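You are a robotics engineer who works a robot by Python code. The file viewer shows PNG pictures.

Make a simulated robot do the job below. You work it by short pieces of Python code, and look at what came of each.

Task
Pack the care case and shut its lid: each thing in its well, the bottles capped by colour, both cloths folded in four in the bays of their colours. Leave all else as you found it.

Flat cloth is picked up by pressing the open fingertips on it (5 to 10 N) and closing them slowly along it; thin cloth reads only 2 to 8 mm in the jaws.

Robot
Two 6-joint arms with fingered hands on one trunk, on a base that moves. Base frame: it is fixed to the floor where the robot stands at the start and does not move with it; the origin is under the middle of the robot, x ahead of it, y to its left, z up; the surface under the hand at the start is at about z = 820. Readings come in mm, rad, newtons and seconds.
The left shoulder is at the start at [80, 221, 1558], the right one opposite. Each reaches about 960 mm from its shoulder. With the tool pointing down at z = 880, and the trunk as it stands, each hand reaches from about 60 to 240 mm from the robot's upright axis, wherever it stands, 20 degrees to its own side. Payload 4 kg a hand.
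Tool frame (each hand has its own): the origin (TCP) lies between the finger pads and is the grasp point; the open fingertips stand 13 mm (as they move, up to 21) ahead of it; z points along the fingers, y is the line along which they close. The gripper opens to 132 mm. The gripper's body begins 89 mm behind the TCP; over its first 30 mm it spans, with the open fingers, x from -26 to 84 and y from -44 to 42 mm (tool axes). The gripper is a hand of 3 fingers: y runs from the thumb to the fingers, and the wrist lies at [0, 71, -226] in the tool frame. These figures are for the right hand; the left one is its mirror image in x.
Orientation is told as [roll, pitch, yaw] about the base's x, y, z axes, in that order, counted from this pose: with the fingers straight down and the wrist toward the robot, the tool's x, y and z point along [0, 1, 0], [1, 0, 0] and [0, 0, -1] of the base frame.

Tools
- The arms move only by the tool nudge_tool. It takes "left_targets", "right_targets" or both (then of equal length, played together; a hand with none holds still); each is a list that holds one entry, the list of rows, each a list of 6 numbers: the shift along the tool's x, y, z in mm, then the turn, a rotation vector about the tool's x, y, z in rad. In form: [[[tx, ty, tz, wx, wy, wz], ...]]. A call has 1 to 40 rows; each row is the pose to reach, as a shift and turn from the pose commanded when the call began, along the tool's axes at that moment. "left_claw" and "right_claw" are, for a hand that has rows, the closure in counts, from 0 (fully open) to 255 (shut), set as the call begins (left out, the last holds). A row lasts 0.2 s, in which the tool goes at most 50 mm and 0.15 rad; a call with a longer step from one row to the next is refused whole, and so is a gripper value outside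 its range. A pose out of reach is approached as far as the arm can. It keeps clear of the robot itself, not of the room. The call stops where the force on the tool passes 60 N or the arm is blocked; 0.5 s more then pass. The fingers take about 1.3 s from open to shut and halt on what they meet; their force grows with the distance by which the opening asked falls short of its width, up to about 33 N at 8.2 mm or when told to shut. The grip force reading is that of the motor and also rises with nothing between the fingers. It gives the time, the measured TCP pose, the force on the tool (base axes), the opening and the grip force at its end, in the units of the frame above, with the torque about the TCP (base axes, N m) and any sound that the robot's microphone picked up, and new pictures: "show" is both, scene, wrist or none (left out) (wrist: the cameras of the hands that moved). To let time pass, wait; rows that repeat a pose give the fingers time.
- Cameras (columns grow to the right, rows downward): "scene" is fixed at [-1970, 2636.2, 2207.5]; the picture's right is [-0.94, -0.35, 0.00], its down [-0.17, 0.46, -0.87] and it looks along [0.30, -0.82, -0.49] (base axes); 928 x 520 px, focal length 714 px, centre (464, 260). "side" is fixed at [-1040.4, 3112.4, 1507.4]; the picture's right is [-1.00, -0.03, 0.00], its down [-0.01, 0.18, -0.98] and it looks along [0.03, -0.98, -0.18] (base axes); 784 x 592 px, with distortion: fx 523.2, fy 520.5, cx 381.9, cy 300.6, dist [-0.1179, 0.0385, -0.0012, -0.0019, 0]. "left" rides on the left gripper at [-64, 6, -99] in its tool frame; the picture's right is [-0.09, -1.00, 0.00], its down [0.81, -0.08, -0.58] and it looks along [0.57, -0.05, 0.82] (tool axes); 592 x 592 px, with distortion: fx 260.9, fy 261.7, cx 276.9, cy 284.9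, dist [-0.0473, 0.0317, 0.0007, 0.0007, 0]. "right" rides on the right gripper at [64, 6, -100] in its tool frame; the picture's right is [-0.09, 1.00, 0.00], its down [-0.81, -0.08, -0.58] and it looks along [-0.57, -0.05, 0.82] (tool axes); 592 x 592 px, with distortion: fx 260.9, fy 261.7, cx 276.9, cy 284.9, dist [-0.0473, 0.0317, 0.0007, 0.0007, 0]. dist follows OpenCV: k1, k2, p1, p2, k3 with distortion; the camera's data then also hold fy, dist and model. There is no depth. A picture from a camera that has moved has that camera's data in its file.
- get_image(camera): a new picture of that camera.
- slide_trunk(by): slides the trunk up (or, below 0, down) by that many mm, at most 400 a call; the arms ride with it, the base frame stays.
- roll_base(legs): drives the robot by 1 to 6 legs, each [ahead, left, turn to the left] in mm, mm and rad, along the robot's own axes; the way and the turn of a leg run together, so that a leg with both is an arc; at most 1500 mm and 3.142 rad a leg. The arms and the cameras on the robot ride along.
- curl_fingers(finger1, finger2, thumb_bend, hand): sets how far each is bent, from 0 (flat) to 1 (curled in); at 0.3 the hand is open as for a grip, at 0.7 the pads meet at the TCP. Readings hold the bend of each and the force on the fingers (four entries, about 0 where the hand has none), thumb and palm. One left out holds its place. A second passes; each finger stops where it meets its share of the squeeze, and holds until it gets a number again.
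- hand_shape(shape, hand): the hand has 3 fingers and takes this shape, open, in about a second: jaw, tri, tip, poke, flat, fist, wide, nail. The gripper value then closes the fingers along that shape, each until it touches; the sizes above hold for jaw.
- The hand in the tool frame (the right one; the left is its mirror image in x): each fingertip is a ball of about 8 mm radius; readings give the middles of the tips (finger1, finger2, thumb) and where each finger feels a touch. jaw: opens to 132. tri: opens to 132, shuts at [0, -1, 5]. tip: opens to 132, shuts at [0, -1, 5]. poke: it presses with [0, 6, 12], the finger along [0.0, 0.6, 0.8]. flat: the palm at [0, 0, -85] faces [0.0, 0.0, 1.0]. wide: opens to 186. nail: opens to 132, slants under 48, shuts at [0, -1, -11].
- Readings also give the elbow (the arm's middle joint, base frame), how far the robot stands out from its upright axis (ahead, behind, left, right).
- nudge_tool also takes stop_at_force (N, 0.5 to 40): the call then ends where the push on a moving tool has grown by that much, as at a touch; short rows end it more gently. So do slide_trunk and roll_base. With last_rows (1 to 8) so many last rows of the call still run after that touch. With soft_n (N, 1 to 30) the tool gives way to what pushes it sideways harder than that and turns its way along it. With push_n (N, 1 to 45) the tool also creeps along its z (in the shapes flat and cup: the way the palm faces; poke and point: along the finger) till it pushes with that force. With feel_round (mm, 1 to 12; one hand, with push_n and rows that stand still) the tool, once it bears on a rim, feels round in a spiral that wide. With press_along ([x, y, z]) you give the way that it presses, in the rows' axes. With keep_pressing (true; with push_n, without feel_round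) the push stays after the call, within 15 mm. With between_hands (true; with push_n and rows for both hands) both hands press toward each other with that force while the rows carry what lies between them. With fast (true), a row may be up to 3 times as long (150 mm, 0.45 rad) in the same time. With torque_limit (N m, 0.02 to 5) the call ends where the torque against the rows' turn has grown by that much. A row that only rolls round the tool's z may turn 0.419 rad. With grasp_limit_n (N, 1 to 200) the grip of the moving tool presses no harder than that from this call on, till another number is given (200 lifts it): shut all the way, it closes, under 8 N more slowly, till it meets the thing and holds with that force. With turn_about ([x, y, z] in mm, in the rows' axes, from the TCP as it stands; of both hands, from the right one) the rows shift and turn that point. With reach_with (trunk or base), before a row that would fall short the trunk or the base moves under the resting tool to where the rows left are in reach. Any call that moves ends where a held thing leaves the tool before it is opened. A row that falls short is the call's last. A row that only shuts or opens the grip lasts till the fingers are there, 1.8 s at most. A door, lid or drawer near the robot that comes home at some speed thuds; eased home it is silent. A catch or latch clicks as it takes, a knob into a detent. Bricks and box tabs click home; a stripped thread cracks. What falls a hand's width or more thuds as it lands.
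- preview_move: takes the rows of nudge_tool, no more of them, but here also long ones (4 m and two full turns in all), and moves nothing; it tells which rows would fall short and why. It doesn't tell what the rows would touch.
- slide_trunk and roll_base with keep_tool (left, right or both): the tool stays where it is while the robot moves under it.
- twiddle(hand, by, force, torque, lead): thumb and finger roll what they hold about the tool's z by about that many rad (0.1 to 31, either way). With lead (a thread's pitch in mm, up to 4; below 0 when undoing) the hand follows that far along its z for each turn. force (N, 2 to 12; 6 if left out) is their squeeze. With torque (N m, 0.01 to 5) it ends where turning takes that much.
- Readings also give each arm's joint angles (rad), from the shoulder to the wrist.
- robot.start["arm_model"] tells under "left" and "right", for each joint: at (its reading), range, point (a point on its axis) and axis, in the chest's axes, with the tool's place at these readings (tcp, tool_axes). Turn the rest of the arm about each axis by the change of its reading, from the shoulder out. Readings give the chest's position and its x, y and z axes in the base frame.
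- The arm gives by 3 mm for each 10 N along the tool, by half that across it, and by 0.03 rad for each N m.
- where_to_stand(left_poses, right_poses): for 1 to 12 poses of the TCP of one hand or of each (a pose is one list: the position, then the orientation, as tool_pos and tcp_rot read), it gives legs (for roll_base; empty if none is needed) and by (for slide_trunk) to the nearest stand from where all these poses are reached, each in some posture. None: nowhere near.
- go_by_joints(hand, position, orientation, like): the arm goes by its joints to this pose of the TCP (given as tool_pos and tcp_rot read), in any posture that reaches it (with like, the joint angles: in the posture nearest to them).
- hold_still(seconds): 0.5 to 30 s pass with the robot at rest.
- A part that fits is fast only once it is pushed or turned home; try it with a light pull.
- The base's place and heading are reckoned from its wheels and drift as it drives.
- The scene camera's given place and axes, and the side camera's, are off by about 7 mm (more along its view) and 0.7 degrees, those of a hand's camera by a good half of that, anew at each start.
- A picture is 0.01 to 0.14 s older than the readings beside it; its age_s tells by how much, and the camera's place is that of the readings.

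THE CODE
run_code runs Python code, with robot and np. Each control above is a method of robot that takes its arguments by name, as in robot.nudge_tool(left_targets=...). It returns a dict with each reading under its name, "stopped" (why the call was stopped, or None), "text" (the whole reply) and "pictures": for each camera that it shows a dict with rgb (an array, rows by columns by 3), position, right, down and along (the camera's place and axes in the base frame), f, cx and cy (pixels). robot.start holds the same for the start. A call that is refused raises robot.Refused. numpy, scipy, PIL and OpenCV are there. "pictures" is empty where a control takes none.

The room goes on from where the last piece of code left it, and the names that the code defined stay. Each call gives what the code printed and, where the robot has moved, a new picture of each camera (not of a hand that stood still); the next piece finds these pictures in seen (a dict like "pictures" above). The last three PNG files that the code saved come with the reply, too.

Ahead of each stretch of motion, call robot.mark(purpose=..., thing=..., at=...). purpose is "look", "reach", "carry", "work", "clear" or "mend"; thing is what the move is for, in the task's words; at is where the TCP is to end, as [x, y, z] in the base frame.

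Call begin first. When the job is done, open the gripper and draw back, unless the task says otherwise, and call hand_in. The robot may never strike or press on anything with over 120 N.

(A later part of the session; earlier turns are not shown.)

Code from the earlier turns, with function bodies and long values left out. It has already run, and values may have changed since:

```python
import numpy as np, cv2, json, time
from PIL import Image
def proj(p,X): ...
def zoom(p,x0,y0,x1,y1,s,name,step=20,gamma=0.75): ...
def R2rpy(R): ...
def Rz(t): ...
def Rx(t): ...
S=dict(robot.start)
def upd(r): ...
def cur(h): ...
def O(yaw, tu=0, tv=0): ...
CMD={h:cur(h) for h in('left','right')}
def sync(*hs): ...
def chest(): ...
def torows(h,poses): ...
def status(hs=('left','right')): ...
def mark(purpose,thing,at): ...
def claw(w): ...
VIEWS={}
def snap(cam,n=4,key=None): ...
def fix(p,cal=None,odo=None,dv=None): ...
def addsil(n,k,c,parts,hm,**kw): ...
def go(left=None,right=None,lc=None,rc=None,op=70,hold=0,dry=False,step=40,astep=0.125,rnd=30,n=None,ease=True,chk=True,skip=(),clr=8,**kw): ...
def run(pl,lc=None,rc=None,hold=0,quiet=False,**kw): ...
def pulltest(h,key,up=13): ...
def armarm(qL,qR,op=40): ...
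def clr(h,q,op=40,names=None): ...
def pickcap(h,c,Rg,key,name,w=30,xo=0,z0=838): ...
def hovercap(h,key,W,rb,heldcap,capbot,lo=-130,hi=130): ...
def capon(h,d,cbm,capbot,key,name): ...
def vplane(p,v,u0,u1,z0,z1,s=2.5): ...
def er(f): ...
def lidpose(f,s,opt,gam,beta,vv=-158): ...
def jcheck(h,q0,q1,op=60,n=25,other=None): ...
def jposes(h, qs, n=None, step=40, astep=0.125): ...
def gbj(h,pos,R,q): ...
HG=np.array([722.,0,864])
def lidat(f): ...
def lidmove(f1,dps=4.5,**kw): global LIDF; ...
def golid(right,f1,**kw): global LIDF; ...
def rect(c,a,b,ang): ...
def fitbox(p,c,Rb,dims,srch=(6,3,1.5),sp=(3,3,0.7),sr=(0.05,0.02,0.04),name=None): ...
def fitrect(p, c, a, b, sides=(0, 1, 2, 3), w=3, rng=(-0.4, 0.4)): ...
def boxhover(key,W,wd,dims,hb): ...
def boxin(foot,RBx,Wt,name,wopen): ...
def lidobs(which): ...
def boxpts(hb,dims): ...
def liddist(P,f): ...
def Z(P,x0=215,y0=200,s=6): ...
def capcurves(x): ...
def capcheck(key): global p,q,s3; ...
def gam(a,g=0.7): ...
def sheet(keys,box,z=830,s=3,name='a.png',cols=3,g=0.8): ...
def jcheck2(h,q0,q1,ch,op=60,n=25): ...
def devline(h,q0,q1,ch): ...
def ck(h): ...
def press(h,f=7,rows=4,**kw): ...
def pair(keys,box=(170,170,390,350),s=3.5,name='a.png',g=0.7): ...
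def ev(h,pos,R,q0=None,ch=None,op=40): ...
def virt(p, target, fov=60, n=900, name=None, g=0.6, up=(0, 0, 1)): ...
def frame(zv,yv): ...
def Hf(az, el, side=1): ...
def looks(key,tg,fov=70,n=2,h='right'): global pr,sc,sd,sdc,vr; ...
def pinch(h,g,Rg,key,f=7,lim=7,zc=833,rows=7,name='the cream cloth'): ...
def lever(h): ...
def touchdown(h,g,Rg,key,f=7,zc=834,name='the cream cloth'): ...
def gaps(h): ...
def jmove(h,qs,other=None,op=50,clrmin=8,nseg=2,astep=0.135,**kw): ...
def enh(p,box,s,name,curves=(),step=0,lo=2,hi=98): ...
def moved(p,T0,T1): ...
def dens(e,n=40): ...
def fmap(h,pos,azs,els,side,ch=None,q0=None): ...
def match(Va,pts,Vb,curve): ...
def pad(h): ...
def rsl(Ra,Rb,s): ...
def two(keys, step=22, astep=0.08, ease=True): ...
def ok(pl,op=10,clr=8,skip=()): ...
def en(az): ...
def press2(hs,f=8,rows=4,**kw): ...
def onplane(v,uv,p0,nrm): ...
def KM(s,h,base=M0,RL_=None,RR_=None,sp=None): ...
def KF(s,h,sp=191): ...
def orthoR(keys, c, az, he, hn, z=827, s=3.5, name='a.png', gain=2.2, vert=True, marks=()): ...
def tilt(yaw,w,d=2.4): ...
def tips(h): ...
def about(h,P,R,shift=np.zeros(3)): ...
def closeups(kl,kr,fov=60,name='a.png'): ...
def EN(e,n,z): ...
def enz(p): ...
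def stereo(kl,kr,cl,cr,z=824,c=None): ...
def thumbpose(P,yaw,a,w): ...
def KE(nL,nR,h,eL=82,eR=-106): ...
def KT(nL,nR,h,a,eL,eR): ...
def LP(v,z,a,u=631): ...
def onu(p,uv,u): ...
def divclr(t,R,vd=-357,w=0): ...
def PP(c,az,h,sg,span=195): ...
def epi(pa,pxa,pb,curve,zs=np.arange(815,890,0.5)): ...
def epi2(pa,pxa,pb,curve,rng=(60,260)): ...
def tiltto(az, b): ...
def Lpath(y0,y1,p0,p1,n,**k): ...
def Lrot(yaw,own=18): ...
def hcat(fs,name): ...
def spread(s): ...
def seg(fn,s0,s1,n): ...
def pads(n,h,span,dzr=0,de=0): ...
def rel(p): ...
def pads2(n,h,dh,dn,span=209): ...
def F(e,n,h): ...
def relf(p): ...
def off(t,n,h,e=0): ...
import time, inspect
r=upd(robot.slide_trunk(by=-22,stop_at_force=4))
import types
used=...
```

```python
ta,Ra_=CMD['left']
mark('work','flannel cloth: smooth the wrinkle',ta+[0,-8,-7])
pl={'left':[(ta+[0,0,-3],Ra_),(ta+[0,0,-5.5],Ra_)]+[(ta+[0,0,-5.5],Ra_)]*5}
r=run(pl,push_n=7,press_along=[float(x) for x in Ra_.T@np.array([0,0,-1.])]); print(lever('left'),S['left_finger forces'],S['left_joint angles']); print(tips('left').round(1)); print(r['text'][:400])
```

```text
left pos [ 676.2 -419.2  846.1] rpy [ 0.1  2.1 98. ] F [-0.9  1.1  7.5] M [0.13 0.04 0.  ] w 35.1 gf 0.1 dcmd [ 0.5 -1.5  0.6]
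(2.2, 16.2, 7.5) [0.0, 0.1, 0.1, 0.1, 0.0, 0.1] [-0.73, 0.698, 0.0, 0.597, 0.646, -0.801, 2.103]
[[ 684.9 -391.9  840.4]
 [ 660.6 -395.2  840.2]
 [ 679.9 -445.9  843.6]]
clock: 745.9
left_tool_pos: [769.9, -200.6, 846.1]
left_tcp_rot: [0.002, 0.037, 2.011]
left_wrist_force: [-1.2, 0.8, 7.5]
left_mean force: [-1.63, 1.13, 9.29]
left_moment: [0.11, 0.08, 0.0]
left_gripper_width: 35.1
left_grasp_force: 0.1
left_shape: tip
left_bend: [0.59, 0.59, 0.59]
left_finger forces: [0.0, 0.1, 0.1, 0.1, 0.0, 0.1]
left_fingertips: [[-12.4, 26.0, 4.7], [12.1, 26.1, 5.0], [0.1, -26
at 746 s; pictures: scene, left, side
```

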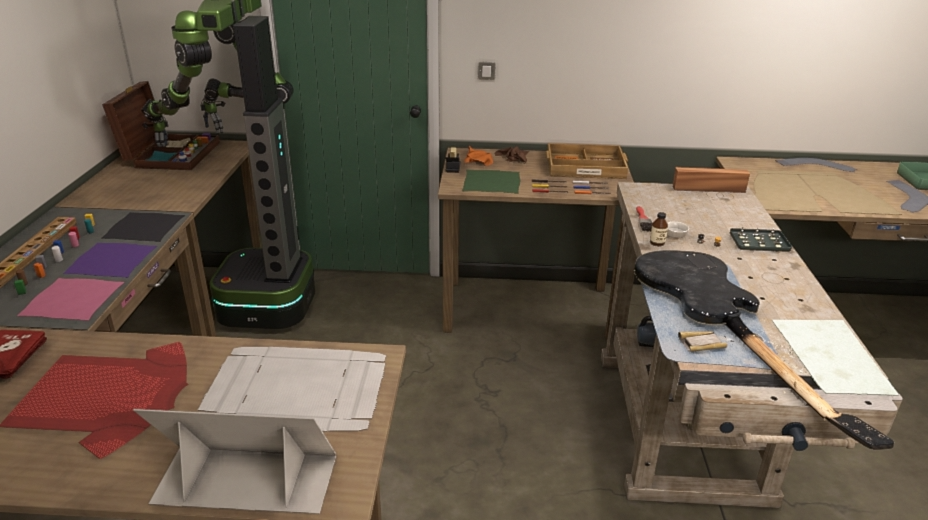

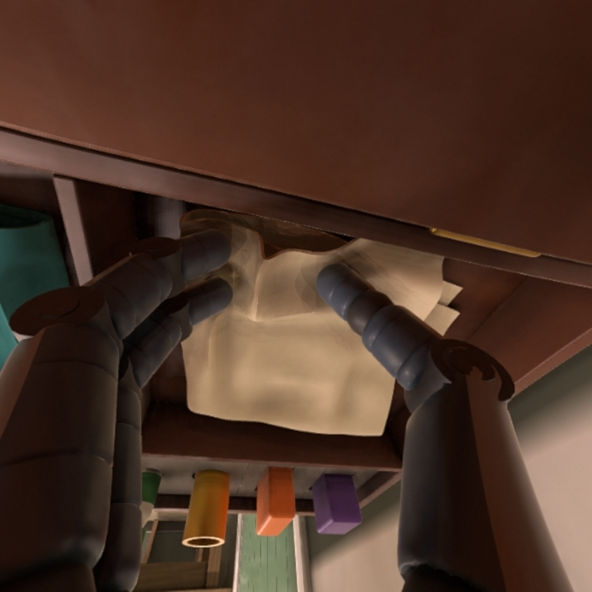

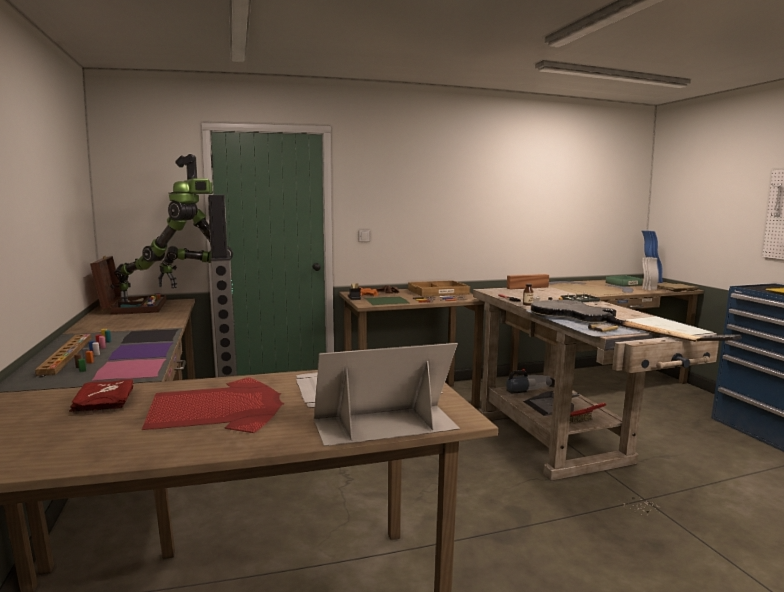

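```python
sync('left'); snap('left',4,'q2l')
ta,Ra_=CMD['left']; Ppin=tips('left')[:2].mean(0)
def stroke(dw,dyaw,dtilt):
    ta,Ra=CMD['left']; P=tips('left')[:2].mean(0)
    Rn=Rz(np.radians(dyaw))@Rx(np.radians(dtilt))@Ra
    tn,_=about('left',P,Rn); return (tn-Rn[:,1]*dw/2,Rn)
ps=stroke(9,-3,0.9); print(ps[0],np.degrees(R2rpy(ps[1])))
pl={'left':[ps,ps,ps]}
print(robot.preview_move(left_targets=[torows('left',pl['left'])])['text'][:120])
r=run(pl,lc=claw(46)); print(lever('left'),S['left_finger forces'],S['left_joint angles']); print(tips('left').round(1))
p=snap('left',4,'q3l'); Image.fromarray(np.hstack([np.array(Image.fromarray(VIEWS[k]['rgb'][170:470,140:500]).resize((900,750),Image.BICUBIC)) for k in('q2l','q3l')])).save('a.png')
```

```text
[ 675.28 -423.88  845.79] [-0.01  1.23 95.03]
every row is in reach
left fingertips at the last pose, as now bent (base frame): [[771.0, -176.0, 836.0], [749.0, -185.
left pos [ 675.8 -423.2  844.5] rpy [-0.   1.4 95.2] F [ 0.4 -0.2  5. ] M [ 0.02 -0.01  0.05] w 43.9 gf 5.4 dcmd [ 0.5  0.7 -1.3]
(-0.8, 4.7, 5.0) [0.0, 0.0, 0.1, 0.0, 0.0, 0.0] [-0.735, 0.749, 0.0, 0.503, 0.675, -0.796, 2.028]
[[ 685.9 -394.5  839.7]
 [ 661.5 -395.5  839.2]
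 [ 678.4 -453.9  842.7]]
at 747 s; pictures: scene, left, side, a.png
```

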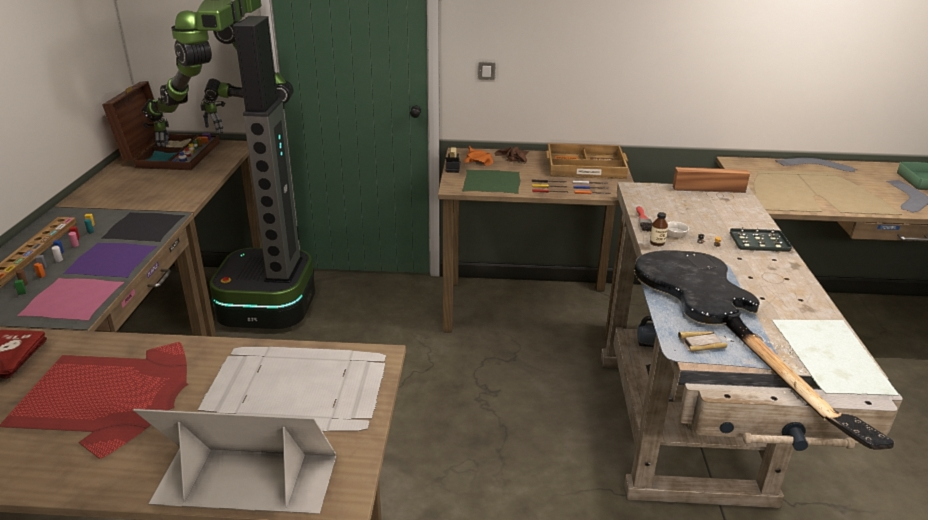

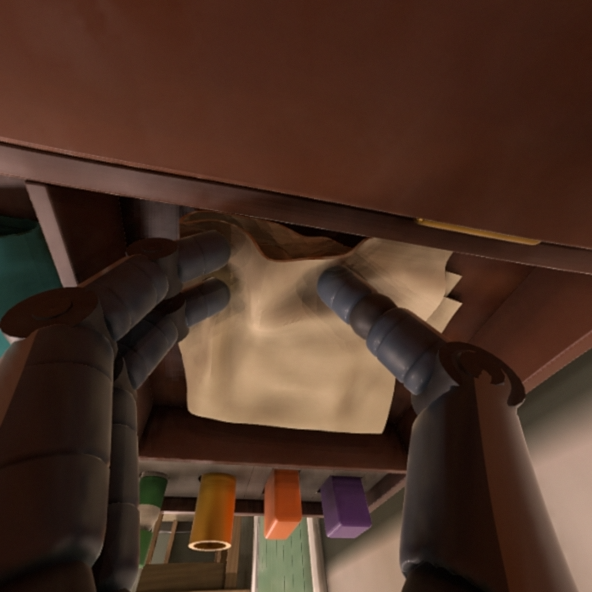

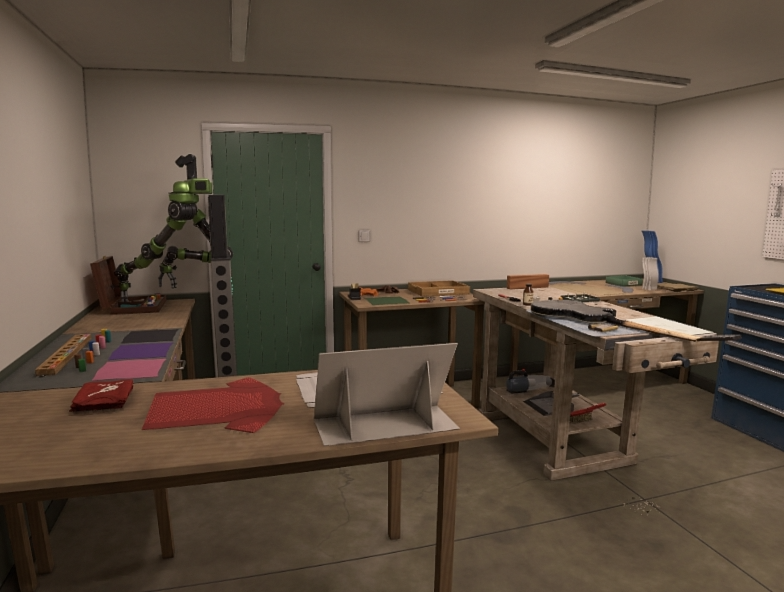

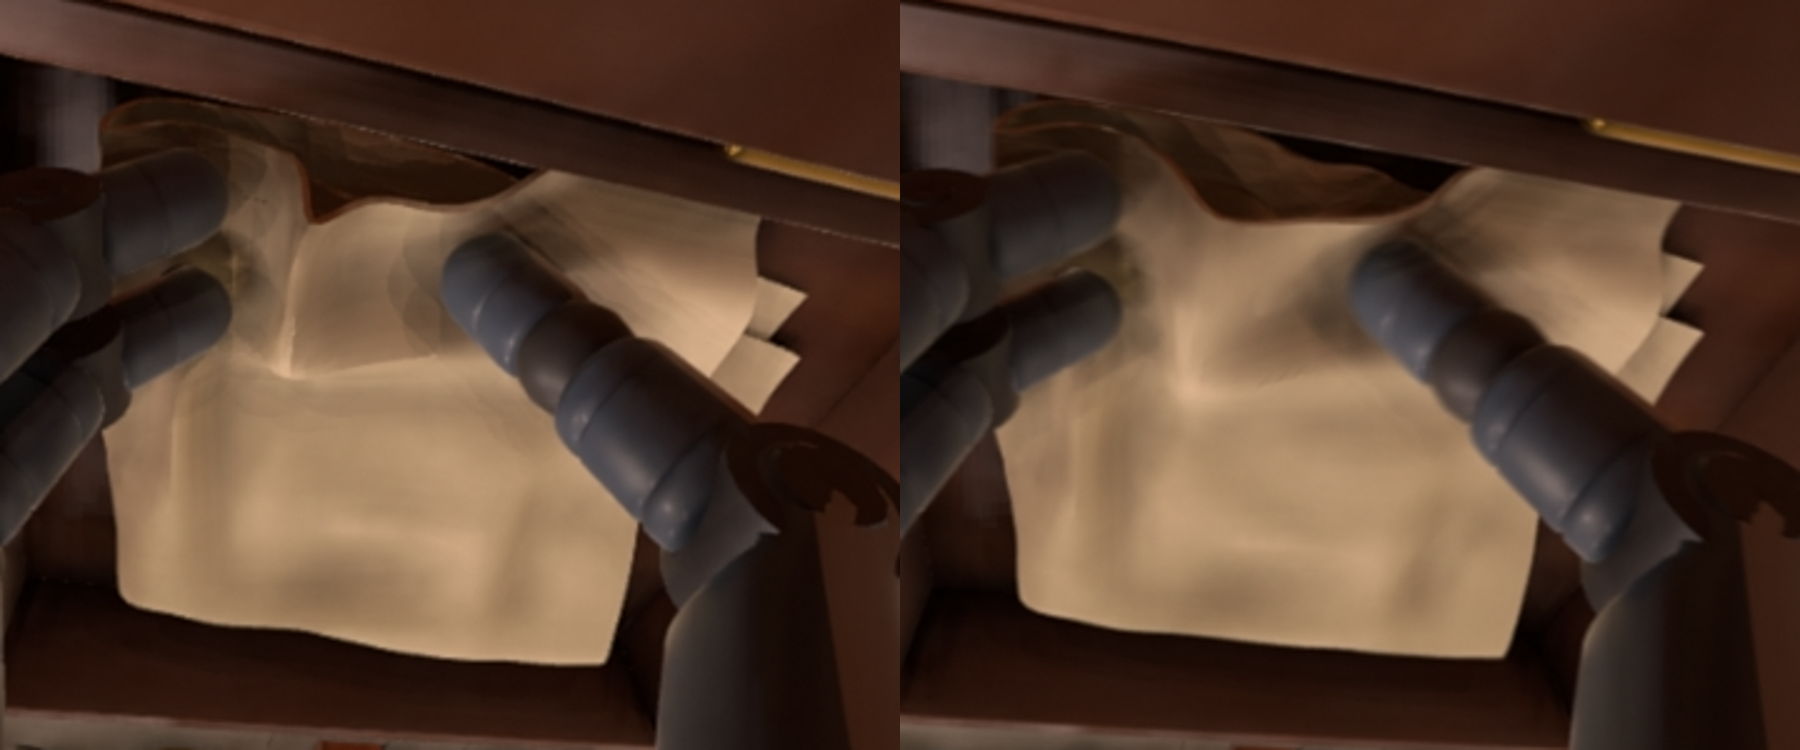

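```python
sync('left')
ps=stroke(9,-4,-0.2); ps=(ps[0]+[0,0,-0.3],ps[1]); print(ps[0],np.degrees(R2rpy(ps[1])),divclr(*ps,w=55))
pl={'left':[ps,ps,ps]}
print(robot.preview_move(left_targets=[torows('left',pl['left'])])['text'][:120])
r=run(pl,lc=claw(55)); print(lever('left'),S['left_finger forces'],S['left_joint angles']); print(tips('left').round(1))
p=snap('left',4,'q4l'); Image.fromarray(np.hstack([np.array(Image.fromarray(VIEWS[k]['rgb'][170:470,140:500]).resize((900,750),Image.BICUBIC)) for k in('q3l','q4l')])).save('a.png')
```

```text
[ 673.93 -427.78  844.43] [ 0.02  1.63 91.17] 12.1
every row is in reach
left fingertips at the last pose, as now bent (base frame): [[773.0, -182.0, 837.0], [750.0, -190.
left pos [ 674.1 -427.7  844.5] rpy [-0.2  1.3 91.6] F [ 0.9 -2.3  6.7] M [ 0.12 -0.07  0.01] w 57.3 gf 2.0 dcmd [0.2 0.1 0.1]
(-9.1, 21.5, 6.6) [0.1, 0.0, 0.1, 0.0, 0.0, 0.1] [-0.738, 0.799, 0.0, 0.407, 0.724, -0.798, 1.923]
[[ 684.7 -392.4  838.9]
 [ 661.1 -390.9  838.4]
 [ 674.8 -465.9  841.4]]
at 749 s; pictures: scene, left, side, a.png
```

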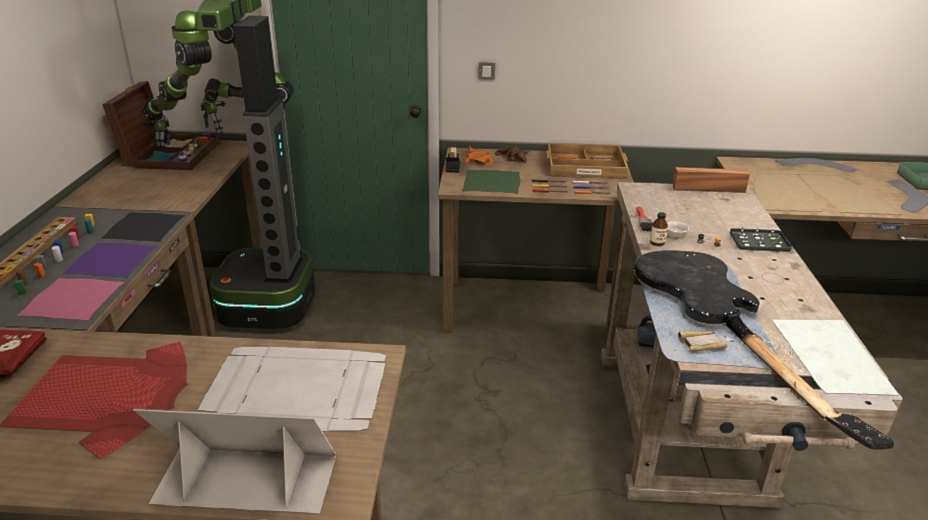

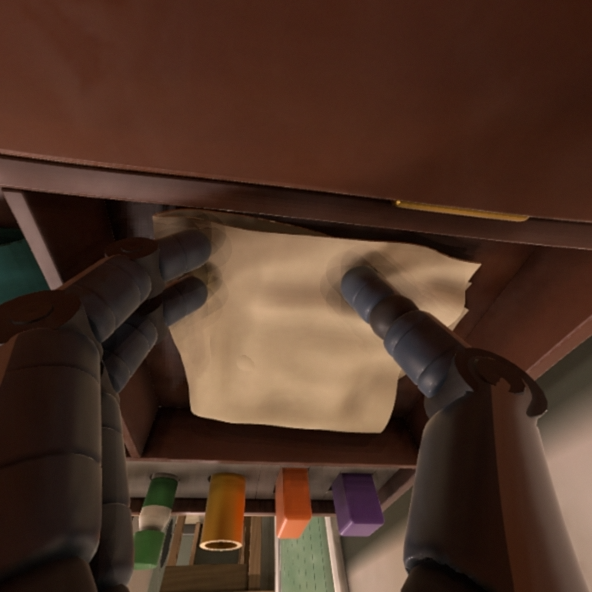

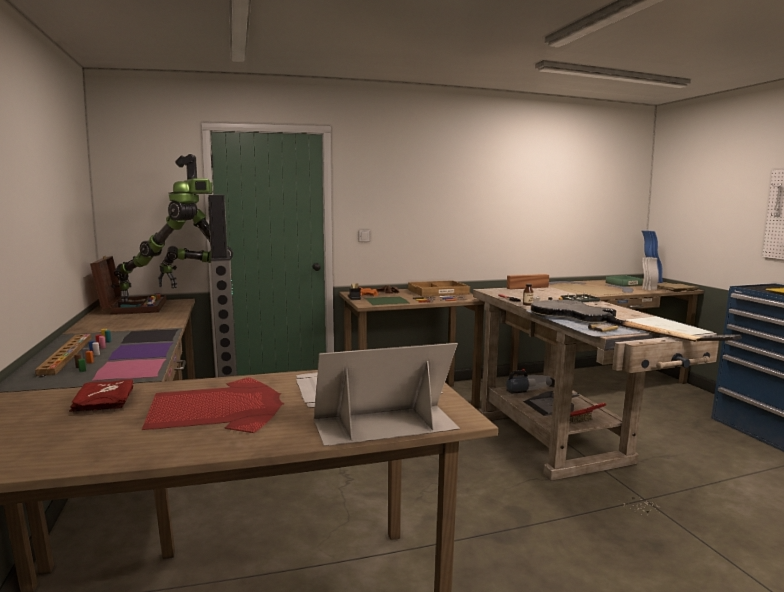

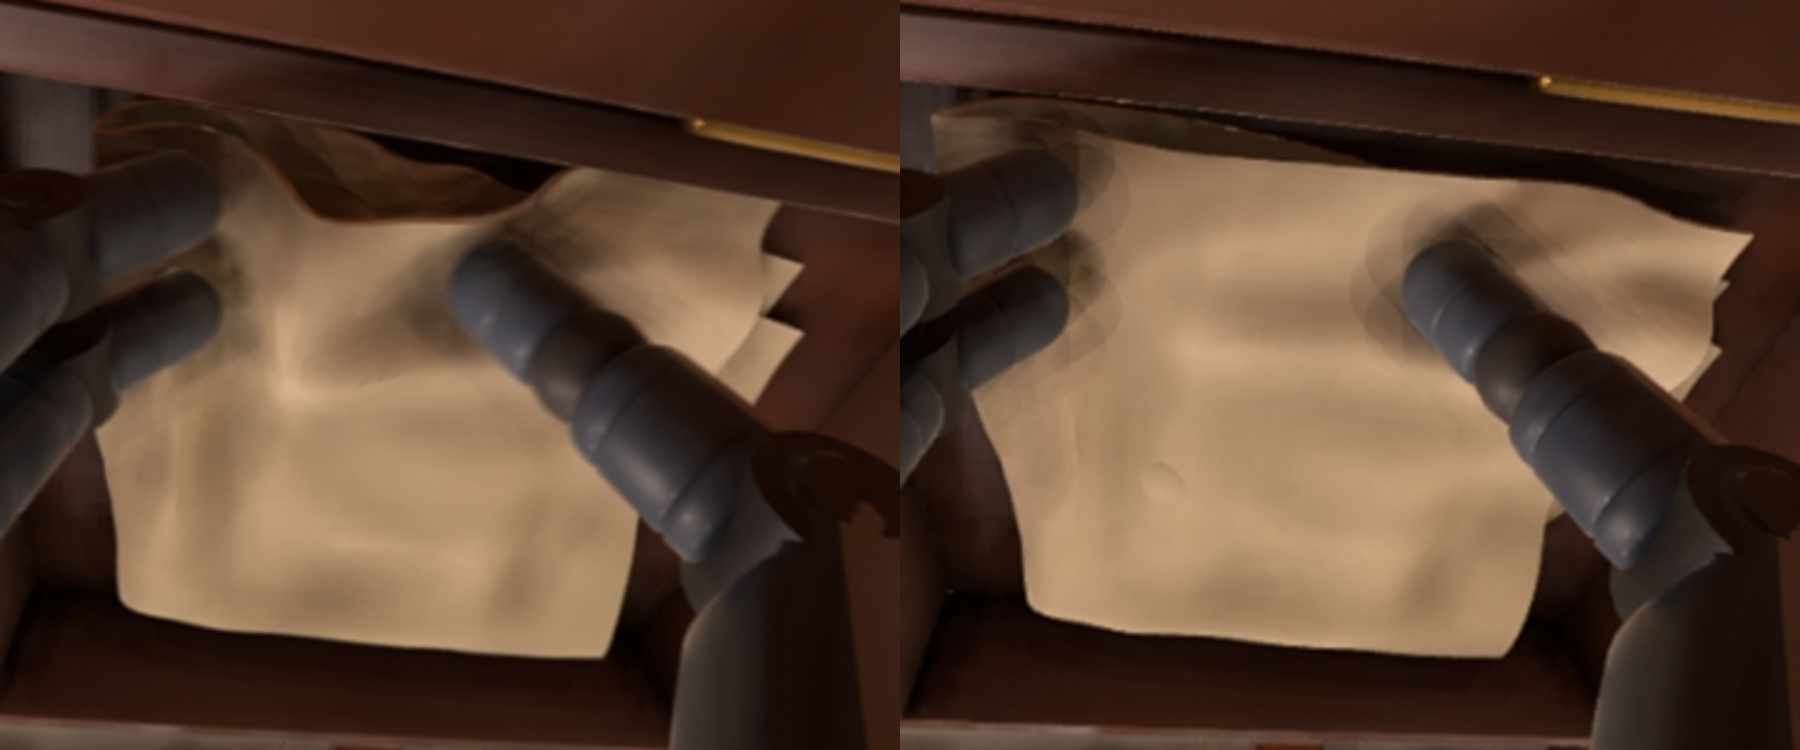

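```python
sync('left'); ta,Ra_=CMD['left']
mark('clear','flannel cloth',[655,-428,945])
r=go(left=[(ta+[0,0,25],Ra_),(np.array([655,-428,945.]),O(92))],op=57,skip=('lid1','lid2','case'),rnd=15,step=30)
snap('left',4,'q5l'); snap('right',4,'q5r')
sheet(['q5l'],(520,740,-570,-340),z=832,s=4,name='a.png',cols=1)
import linecache
ks=[k for k in linecache.cache.keys() if not k.startswith('/usr') and 'site-packages' not in k]; print(len(ks),ks[:5],ks[-3:])
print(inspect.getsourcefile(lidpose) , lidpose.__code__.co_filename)
```

```text
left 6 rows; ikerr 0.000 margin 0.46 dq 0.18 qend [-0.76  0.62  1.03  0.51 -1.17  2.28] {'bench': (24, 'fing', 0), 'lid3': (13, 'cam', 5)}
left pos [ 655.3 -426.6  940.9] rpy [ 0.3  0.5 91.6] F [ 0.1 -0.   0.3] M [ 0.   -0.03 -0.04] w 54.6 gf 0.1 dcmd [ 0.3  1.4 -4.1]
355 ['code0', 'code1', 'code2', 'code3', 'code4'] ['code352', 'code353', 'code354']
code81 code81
at 751 s; pictures: scene, left, side, a.png
```

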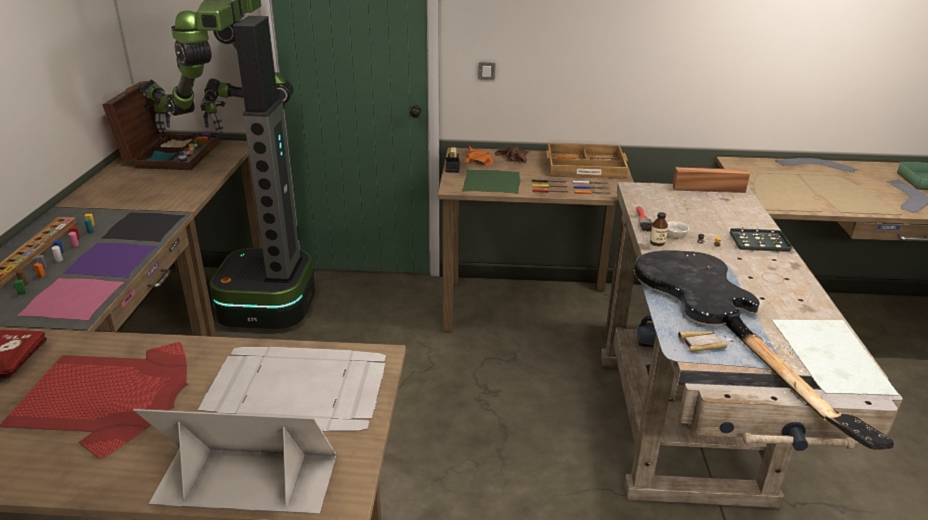

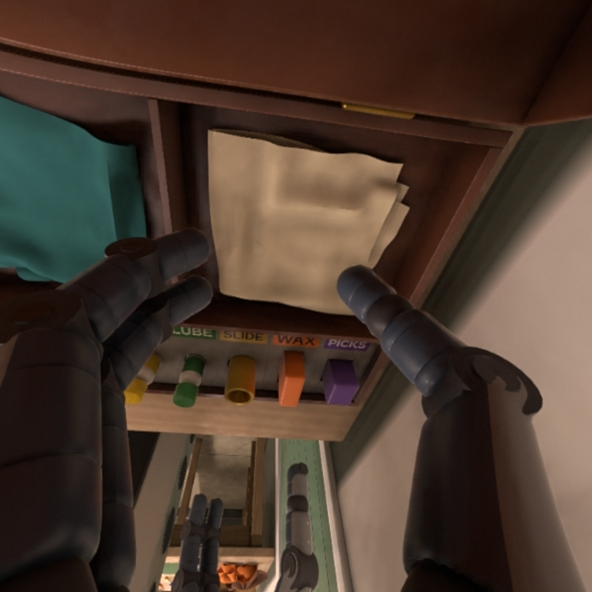

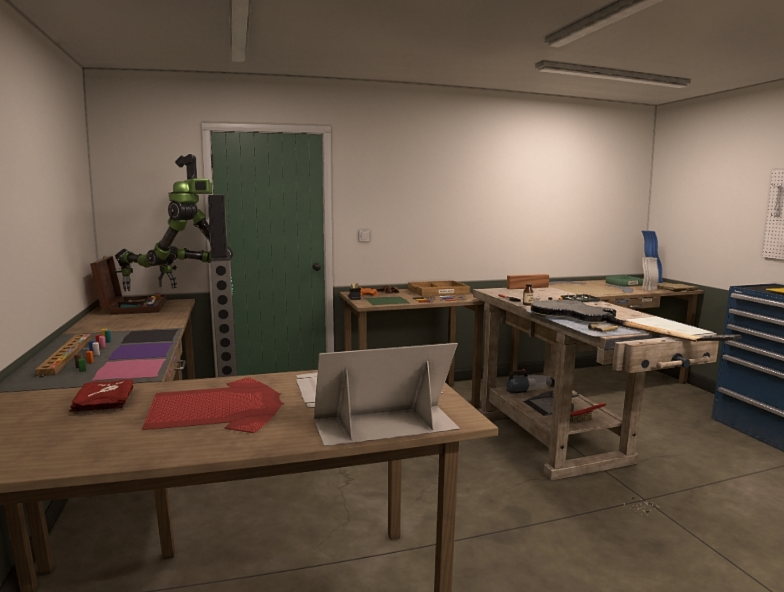

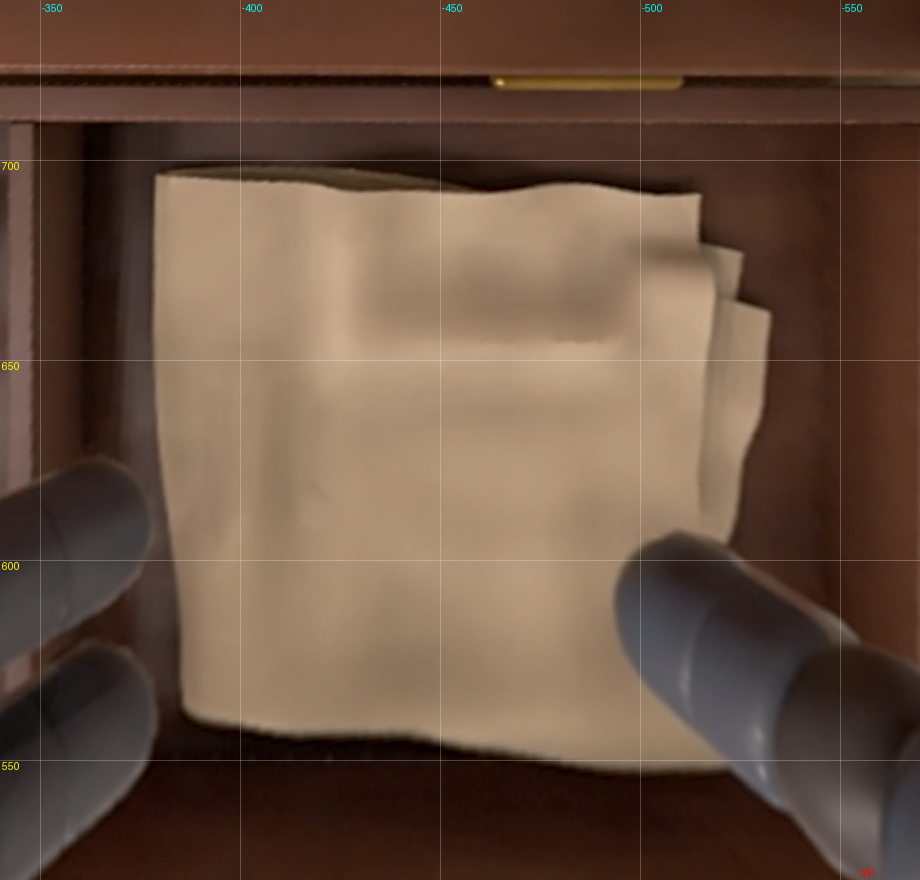

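```python
print(list(VIEWS.keys()))
sc=snap('scene',8,'scN'); sd=snap('side',8,'sdN')
_=zoom(sc,90,65,190,175,9,'a.png',step=10,gamma=0.6)
_=zoom(sd,75,240,175,330,10,'b.png',step=10,gamma=0.6)
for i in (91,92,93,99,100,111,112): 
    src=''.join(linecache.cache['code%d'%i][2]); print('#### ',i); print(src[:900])
```

```text
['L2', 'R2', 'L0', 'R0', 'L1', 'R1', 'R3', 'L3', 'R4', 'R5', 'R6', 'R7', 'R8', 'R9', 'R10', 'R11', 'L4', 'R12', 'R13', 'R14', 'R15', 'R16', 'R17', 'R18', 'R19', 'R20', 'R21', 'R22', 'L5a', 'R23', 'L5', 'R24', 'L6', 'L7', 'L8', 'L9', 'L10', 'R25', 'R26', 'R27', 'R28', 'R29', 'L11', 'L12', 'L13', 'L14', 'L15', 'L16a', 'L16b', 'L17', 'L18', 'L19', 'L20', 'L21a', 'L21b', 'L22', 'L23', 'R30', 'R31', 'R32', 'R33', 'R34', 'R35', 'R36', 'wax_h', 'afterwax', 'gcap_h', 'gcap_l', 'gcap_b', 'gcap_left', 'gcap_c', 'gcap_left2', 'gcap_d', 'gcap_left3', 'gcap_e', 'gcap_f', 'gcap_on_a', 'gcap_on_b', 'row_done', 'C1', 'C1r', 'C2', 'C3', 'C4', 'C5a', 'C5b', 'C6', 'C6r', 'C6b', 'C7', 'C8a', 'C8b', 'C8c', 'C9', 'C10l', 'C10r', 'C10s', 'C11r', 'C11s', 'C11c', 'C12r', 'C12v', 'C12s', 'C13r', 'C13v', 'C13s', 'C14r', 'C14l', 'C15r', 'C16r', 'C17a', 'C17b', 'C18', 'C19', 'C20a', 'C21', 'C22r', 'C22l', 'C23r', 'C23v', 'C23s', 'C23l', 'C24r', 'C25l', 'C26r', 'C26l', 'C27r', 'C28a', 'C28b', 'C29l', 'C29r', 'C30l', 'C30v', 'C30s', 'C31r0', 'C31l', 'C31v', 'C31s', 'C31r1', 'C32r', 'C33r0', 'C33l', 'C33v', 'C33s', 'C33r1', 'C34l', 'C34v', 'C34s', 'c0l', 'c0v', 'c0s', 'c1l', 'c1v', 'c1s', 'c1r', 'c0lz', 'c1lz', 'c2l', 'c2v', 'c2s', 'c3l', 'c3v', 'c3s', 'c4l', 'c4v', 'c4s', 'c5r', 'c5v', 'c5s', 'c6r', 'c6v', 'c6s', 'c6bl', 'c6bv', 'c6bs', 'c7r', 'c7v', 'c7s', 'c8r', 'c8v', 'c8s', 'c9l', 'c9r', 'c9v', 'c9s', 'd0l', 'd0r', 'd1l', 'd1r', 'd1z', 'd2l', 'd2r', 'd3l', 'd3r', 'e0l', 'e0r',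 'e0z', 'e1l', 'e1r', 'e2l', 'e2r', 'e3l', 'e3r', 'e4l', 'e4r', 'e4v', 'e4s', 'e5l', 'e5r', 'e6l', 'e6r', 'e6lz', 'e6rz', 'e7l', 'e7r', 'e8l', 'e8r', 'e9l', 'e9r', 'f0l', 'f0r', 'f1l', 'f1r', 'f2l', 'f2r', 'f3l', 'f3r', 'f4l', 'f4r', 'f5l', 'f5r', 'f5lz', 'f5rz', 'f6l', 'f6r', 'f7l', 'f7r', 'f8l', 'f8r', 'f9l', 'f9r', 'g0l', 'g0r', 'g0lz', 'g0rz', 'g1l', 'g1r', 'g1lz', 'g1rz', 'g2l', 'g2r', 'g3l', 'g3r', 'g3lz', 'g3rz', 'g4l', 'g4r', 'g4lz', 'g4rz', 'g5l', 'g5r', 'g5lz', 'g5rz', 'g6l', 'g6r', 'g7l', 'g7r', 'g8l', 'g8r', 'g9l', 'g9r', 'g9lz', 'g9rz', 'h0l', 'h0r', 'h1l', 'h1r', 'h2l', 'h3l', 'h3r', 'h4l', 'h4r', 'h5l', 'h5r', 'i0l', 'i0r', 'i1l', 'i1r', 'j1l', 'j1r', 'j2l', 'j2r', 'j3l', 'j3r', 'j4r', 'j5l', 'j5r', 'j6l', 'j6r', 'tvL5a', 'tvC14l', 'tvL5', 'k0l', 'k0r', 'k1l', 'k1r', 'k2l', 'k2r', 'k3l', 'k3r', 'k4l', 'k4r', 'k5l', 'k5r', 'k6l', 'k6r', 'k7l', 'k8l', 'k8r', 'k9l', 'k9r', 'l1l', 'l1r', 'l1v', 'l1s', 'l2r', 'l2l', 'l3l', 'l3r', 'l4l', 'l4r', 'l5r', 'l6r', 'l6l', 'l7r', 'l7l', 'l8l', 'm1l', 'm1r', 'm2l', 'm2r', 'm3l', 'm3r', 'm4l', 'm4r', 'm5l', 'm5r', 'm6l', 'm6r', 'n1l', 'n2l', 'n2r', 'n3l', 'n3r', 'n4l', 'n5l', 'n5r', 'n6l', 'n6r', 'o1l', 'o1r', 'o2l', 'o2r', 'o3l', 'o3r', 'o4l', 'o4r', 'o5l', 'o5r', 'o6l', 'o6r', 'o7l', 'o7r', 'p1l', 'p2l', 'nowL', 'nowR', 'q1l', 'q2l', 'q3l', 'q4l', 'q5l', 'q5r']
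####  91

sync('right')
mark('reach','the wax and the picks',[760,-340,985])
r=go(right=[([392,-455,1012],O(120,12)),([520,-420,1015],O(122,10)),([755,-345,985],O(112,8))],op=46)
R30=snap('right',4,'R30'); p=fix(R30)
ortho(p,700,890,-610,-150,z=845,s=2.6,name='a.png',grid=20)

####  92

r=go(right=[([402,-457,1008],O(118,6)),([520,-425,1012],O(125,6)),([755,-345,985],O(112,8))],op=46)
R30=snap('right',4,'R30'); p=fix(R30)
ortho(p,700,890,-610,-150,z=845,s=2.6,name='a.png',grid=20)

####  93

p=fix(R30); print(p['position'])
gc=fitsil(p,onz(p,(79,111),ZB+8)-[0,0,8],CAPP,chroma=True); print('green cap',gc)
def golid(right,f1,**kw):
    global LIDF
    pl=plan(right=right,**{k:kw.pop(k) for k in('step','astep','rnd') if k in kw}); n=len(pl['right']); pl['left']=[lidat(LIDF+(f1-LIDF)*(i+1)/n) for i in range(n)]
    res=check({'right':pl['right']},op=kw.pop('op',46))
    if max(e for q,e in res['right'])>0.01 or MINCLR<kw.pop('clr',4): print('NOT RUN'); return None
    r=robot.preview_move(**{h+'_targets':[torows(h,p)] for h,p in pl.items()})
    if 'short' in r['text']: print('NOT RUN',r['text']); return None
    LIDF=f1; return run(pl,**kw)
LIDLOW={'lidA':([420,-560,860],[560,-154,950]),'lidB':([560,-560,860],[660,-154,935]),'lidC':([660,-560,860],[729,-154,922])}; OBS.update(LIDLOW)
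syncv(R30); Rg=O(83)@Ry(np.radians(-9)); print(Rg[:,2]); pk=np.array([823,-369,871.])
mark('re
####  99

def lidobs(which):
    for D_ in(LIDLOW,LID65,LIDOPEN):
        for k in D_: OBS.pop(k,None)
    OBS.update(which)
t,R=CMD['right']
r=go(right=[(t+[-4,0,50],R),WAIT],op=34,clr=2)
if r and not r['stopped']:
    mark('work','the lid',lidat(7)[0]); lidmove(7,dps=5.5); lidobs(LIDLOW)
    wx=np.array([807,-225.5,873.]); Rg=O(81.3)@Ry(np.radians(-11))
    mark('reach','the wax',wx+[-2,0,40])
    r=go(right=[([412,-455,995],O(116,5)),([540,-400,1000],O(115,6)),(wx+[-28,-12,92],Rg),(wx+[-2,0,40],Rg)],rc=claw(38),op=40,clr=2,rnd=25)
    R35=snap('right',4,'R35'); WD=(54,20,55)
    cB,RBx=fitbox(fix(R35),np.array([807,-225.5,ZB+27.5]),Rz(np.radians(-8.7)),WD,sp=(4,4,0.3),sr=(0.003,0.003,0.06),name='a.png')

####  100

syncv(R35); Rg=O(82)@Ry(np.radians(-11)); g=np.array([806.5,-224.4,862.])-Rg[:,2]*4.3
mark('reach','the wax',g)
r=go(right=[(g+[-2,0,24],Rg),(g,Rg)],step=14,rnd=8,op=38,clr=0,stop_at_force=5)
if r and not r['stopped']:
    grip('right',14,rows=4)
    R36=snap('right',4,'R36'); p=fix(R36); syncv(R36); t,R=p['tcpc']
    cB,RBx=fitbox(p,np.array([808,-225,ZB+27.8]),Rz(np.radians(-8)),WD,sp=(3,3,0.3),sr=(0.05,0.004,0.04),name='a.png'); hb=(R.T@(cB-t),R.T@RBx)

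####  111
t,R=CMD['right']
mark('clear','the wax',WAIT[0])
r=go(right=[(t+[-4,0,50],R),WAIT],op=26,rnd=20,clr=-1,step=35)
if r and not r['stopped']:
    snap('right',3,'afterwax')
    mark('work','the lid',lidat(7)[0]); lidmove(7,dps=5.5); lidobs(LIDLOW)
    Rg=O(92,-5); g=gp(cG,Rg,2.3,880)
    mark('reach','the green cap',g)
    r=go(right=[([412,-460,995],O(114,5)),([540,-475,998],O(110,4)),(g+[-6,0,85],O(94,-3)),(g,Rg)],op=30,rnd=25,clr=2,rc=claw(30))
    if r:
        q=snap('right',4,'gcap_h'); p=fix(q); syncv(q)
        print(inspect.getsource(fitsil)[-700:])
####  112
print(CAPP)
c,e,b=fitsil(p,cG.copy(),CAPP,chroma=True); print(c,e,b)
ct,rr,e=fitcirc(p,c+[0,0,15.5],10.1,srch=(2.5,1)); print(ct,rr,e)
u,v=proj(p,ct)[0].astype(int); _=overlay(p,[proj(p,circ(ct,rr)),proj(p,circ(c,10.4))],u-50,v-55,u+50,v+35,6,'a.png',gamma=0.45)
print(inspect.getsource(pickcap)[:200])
at 751 s; pictures: a.png, b.png
```

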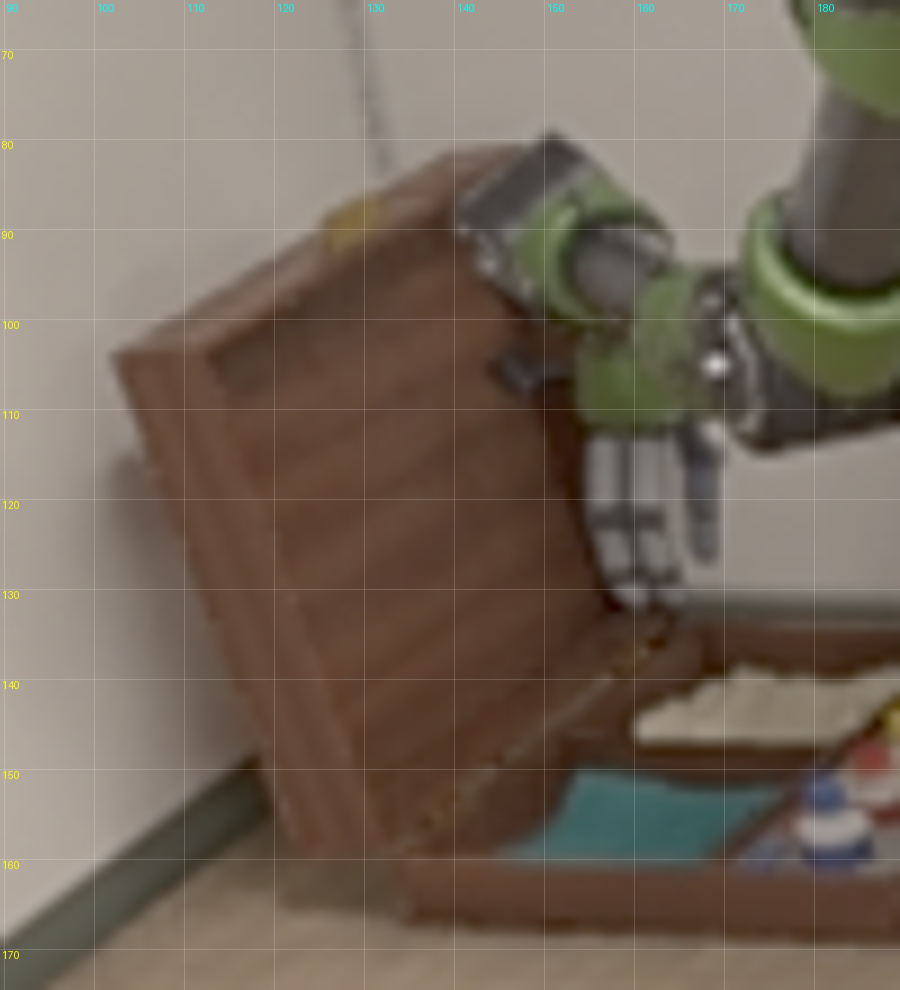

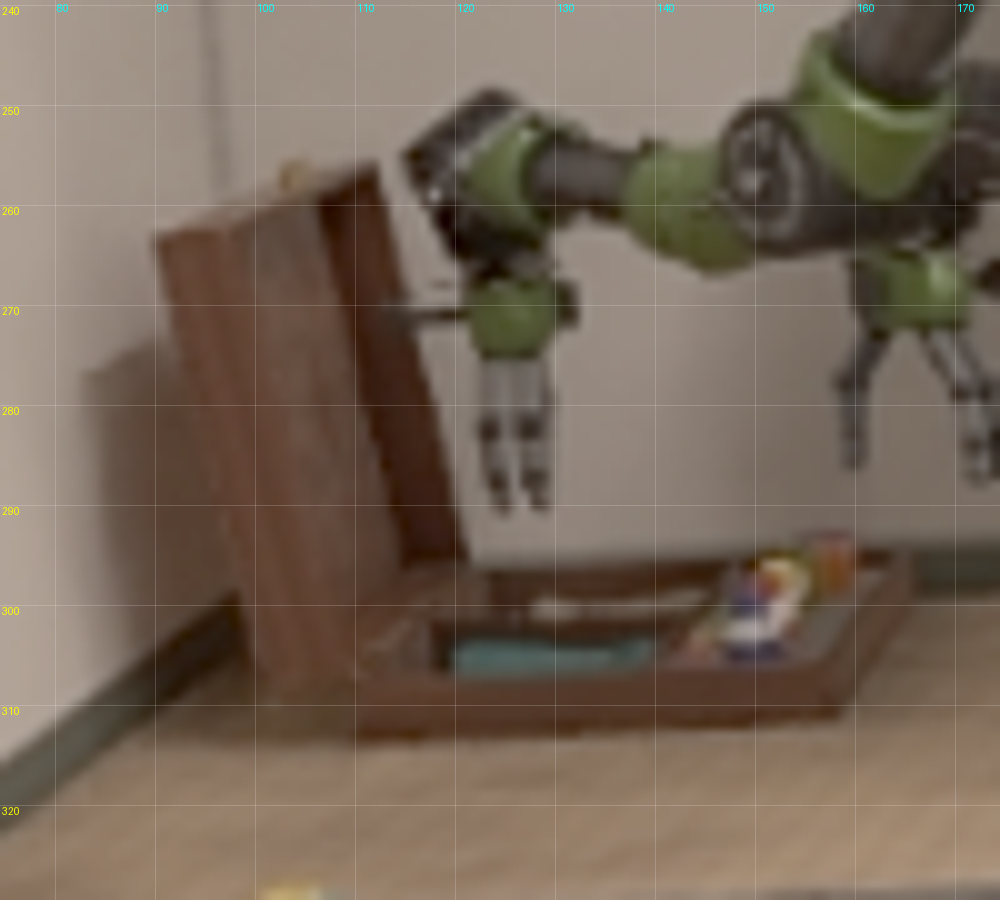

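```python
def tabpos(f,ds=8,dn=20): return HG+er(f)*(290+ds)+en(f)*dn+[0,-357,0]
print(er(98),en(98),tabpos(98))
c=[]
for k,v in VIEWS.items():
    if 'hand' not in v: continue
    try: p_=fix(v)
    except Exception as e: continue
    for f in (98,65,10,7):
        P=tabpos(f); d=P-p_['position']
        if d@p_['along']<0.55*np.linalg.norm(d): continue
        uv=proj(p_,P)[0]
        if 5<uv[0]<587 and 5<uv[1]<587: c.append((round(np.linalg.norm(d)),k,f,uv.round(0).tolist()))
low=['R30','R31','R35','R36','gcap_h','gcap_l','gcap_b']
print([x for x in sorted(c) if x[2]==98][:25])
print([x for x in sorted(c) if x[1] in low and x[2] in(7,10)])
print([x for x in sorted(c) if x[2]==65 and x[1] in ('R32','R33','R34','wax_h','afterwax','gcap_left','gcap_c','gcap_left2','gcap_d','gcap_left3','gcap_e','gcap_f','row_done')])
```

```text
[0.14 0.   0.99] (array([-0.14,  0.99,  0.  ]), array([0.99, 0.14, 0.  ])) [[ 763.33 -356.01 1159.1 ]
 [ 764.46 -356.86 1159.1 ]
 [ 763.33 -356.01 1159.1 ]
 [ 764.46 -356.86 1159.1 ]
 [ 763.33 -356.01 1159.1 ]
 [ 764.46 -356.86 1159.1 ]
 [ 763.33 -356.01 1159.1 ]
 [ 764.46 -356.86 1159.1 ]
 [ 763.33 -356.01 1159.1 ]
 [ 764.46 -356.86 1159.1 ]
 [ 763.33 -356.01 1159.1 ]
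 [ 764.46 -356.86 1159.1 ]
 [ 763.33 -356.01 1159.1 ]
 [ 764.46 -356.86 1159.1 ]
 [ 763.33 -356.01 1159.1 ]
 [ 764.46 -356.86 1159.1 ]
 [ 763.33 -356.01 1159.1 ]
 [ 764.46 -356.86 1159.1 ]
 [ 763.33 -356.01 1159.1 ]
 [ 764.46 -356.86 1159.1 ]
 [ 763.33 -356.01 1159.1 ]
 [ 764.46 -356.86 1159.1 ]
 [ 763.33 -356.01 1159.1 ]
 [ 764.46 -356.86 1159.1 ]
 [ 763.33 -356.01 1159.1 ]
 [ 764.46 -356.86 1159.1 ]
 [ 763.33 -356.01 1159.1 ]
 [ 764.46 -356.86 1159.1 ]
 [ 763.33 -356.01 1159.1 ]
 [ 764.46 -356.86 1159.1 ]
 [ 763.33 -356.01 1159.1 ]
 [ 764.46 -356.86 1159.1 ]
 [ 763.33 -356.01 1159.1 ]
 [ 764.46 -356.86 1159.1 ]
 [ 763.33 -356.01 1159.1 ]
 [ 764.46 -356.86 1159.1 ]
 [ 763.33 -356.01 1159.1 ]
 [ 764.46 -356.86 1159.1 ]
 [ 763.33 -356.01 1159.1 ]
 [ 764.46 -356.86 1159.1 ]]
Traceback (most recent call last):
  File "code358", line 10, in <module>
    if d@p_['along']<0.55*np.linalg.norm(d): continue
       ^^^^^^^^^^^^^^^^^^^^^^^^^^^^^^^^^^^^
ValueError: The truth value of an array with more than one element is ambiguous. Use a.any() or a.all()
at 751 s; pictures: none, as the robot has not moved
```

```python
def en(f): return np.array([np.sin(np.radians(f)),0,np.cos(np.radians(f))])
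c=[]
for k,v in VIEWS.items():
    if 'hand' not in v: continue
    try: p_=fix(v)
    except Exception as e: continue
    for f in (98,65,10,7):
        P=tabpos(f); d=P-p_['position']
        if d@p_['along']<0.55*np.linalg.norm(d): continue
        uv=proj(p_,P)[0]
        if 5<uv[0]<587 and 5<uv[1]<587: c.append((round(np.linalg.norm(d)),k,f,uv.round(0).tolist()))
low=['R30','R31','R35','R36','gcap_h','gcap_l','gcap_b']
print([x for x in sorted(c) if x[2]==98][:25])
print([x for x in sorted(c) if x[1] in low and x[2] in(7,10)])
print([x for x in sorted(c) if x[2]==65 and x[1] in ('R32','R33','R34','wax_h','afterwax','gcap_left','gcap_c','gcap_left2','gcap_d','gcap_left3','gcap_e','gcap_f','row_done')])
```

```text
[(317, 'gcap_left', 98, [466.0, 207.0]), (317, 'gcap_left2', 98, [466.0, 207.0]), (317, 'gcap_left3', 98, [467.0, 207.0]), (352, 'L23', 98, [296.0, 230.0]), (526, 'L22', 98, [389.0, 230.0]), (563, 'C10l', 98, [167.0, 436.0]), (586, 'd0l', 98, [532.0, 400.0]), (589, 'l3l', 98, [14.0, 335.0]), (589, 'l4l', 98, [14.0, 335.0]), (590, 'c9l', 98, [529.0, 399.0]), (590, 'l6l', 98, [14.0, 335.0]), (590, 'l7l', 98, [14.0, 335.0]), (590, 'l8l', 98, [14.0, 335.0]), (617, 'C23l', 98, [252.0, 499.0]), (644, 'C22l', 98, [233.0, 471.0]), (673, 'k9l', 98, [447.0, 422.0]), (694, 'C30l', 98, [279.0, 399.0]), (751, 'C29l', 98, [243.0, 544.0]), (768, 'k4l', 98, [263.0, 448.0]), (770, 'k3l', 98, [261.0, 445.0]), (773, 'k7l', 98, [260.0, 445.0]), (776, 'k5l', 98, [264.0, 441.0]), (776, 'k8l', 98, [262.0, 433.0]), (777, 'k6l', 98, [261.0, 445.0]), (788, 'k2l', 98, [252.0, 435.0])]
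[(94, 'gcap_b', 10, [308.0, 141.0]), (109, 'gcap_b', 7, [303.0, 130.0])]
[(300, 'gcap_left', 65, [296.0, 237.0]), (300, 'gcap_left2', 65, [296.0, 237.0]), (300, 'gcap_left3', 65, [296.0, 237.0])]
at 751 s; pictures: none, as the robot has not moved
```

```python
ims=[]
for k,f in (('L23',98),('L22',98),('gcap_left',65),('C10l',98),('d0l',98),('C23l',98)):
    p_=fix(VIEWS[k]); q_=virt(p_,tabpos(f),fov=2*np.degrees(np.arctan(70/np.linalg.norm(tabpos(f)-p_['position']))),n=560); ims.append(np.clip(255*(q_['rgb']/255.)**0.6,0,255).astype(np.uint8)); print(k,p_['position'].round(0))
Image.fromarray(np.vstack([np.hstack(ims[:3]),np.hstack(ims[3:])])).save('a.png')
Image.fromarray(np.hstack([np.clip(255*(VIEWS[k]['rgb']/255.)**0.6,0,255).astype(np.uint8) for k in('gcap_b','L23','gcap_left')])).save('b.png')
```

```text
L23 [ 800.  -19. 1061.]
L22 [ 647.  143. 1069.]
gcap_left [ 675.  -75. 1059.]
C10l [ 496.  113. 1275.]
d0l [ 638.  210. 1145.]
C23l [ 505.  191. 1211.]
at 751 s; pictures: a.png, b.png
```

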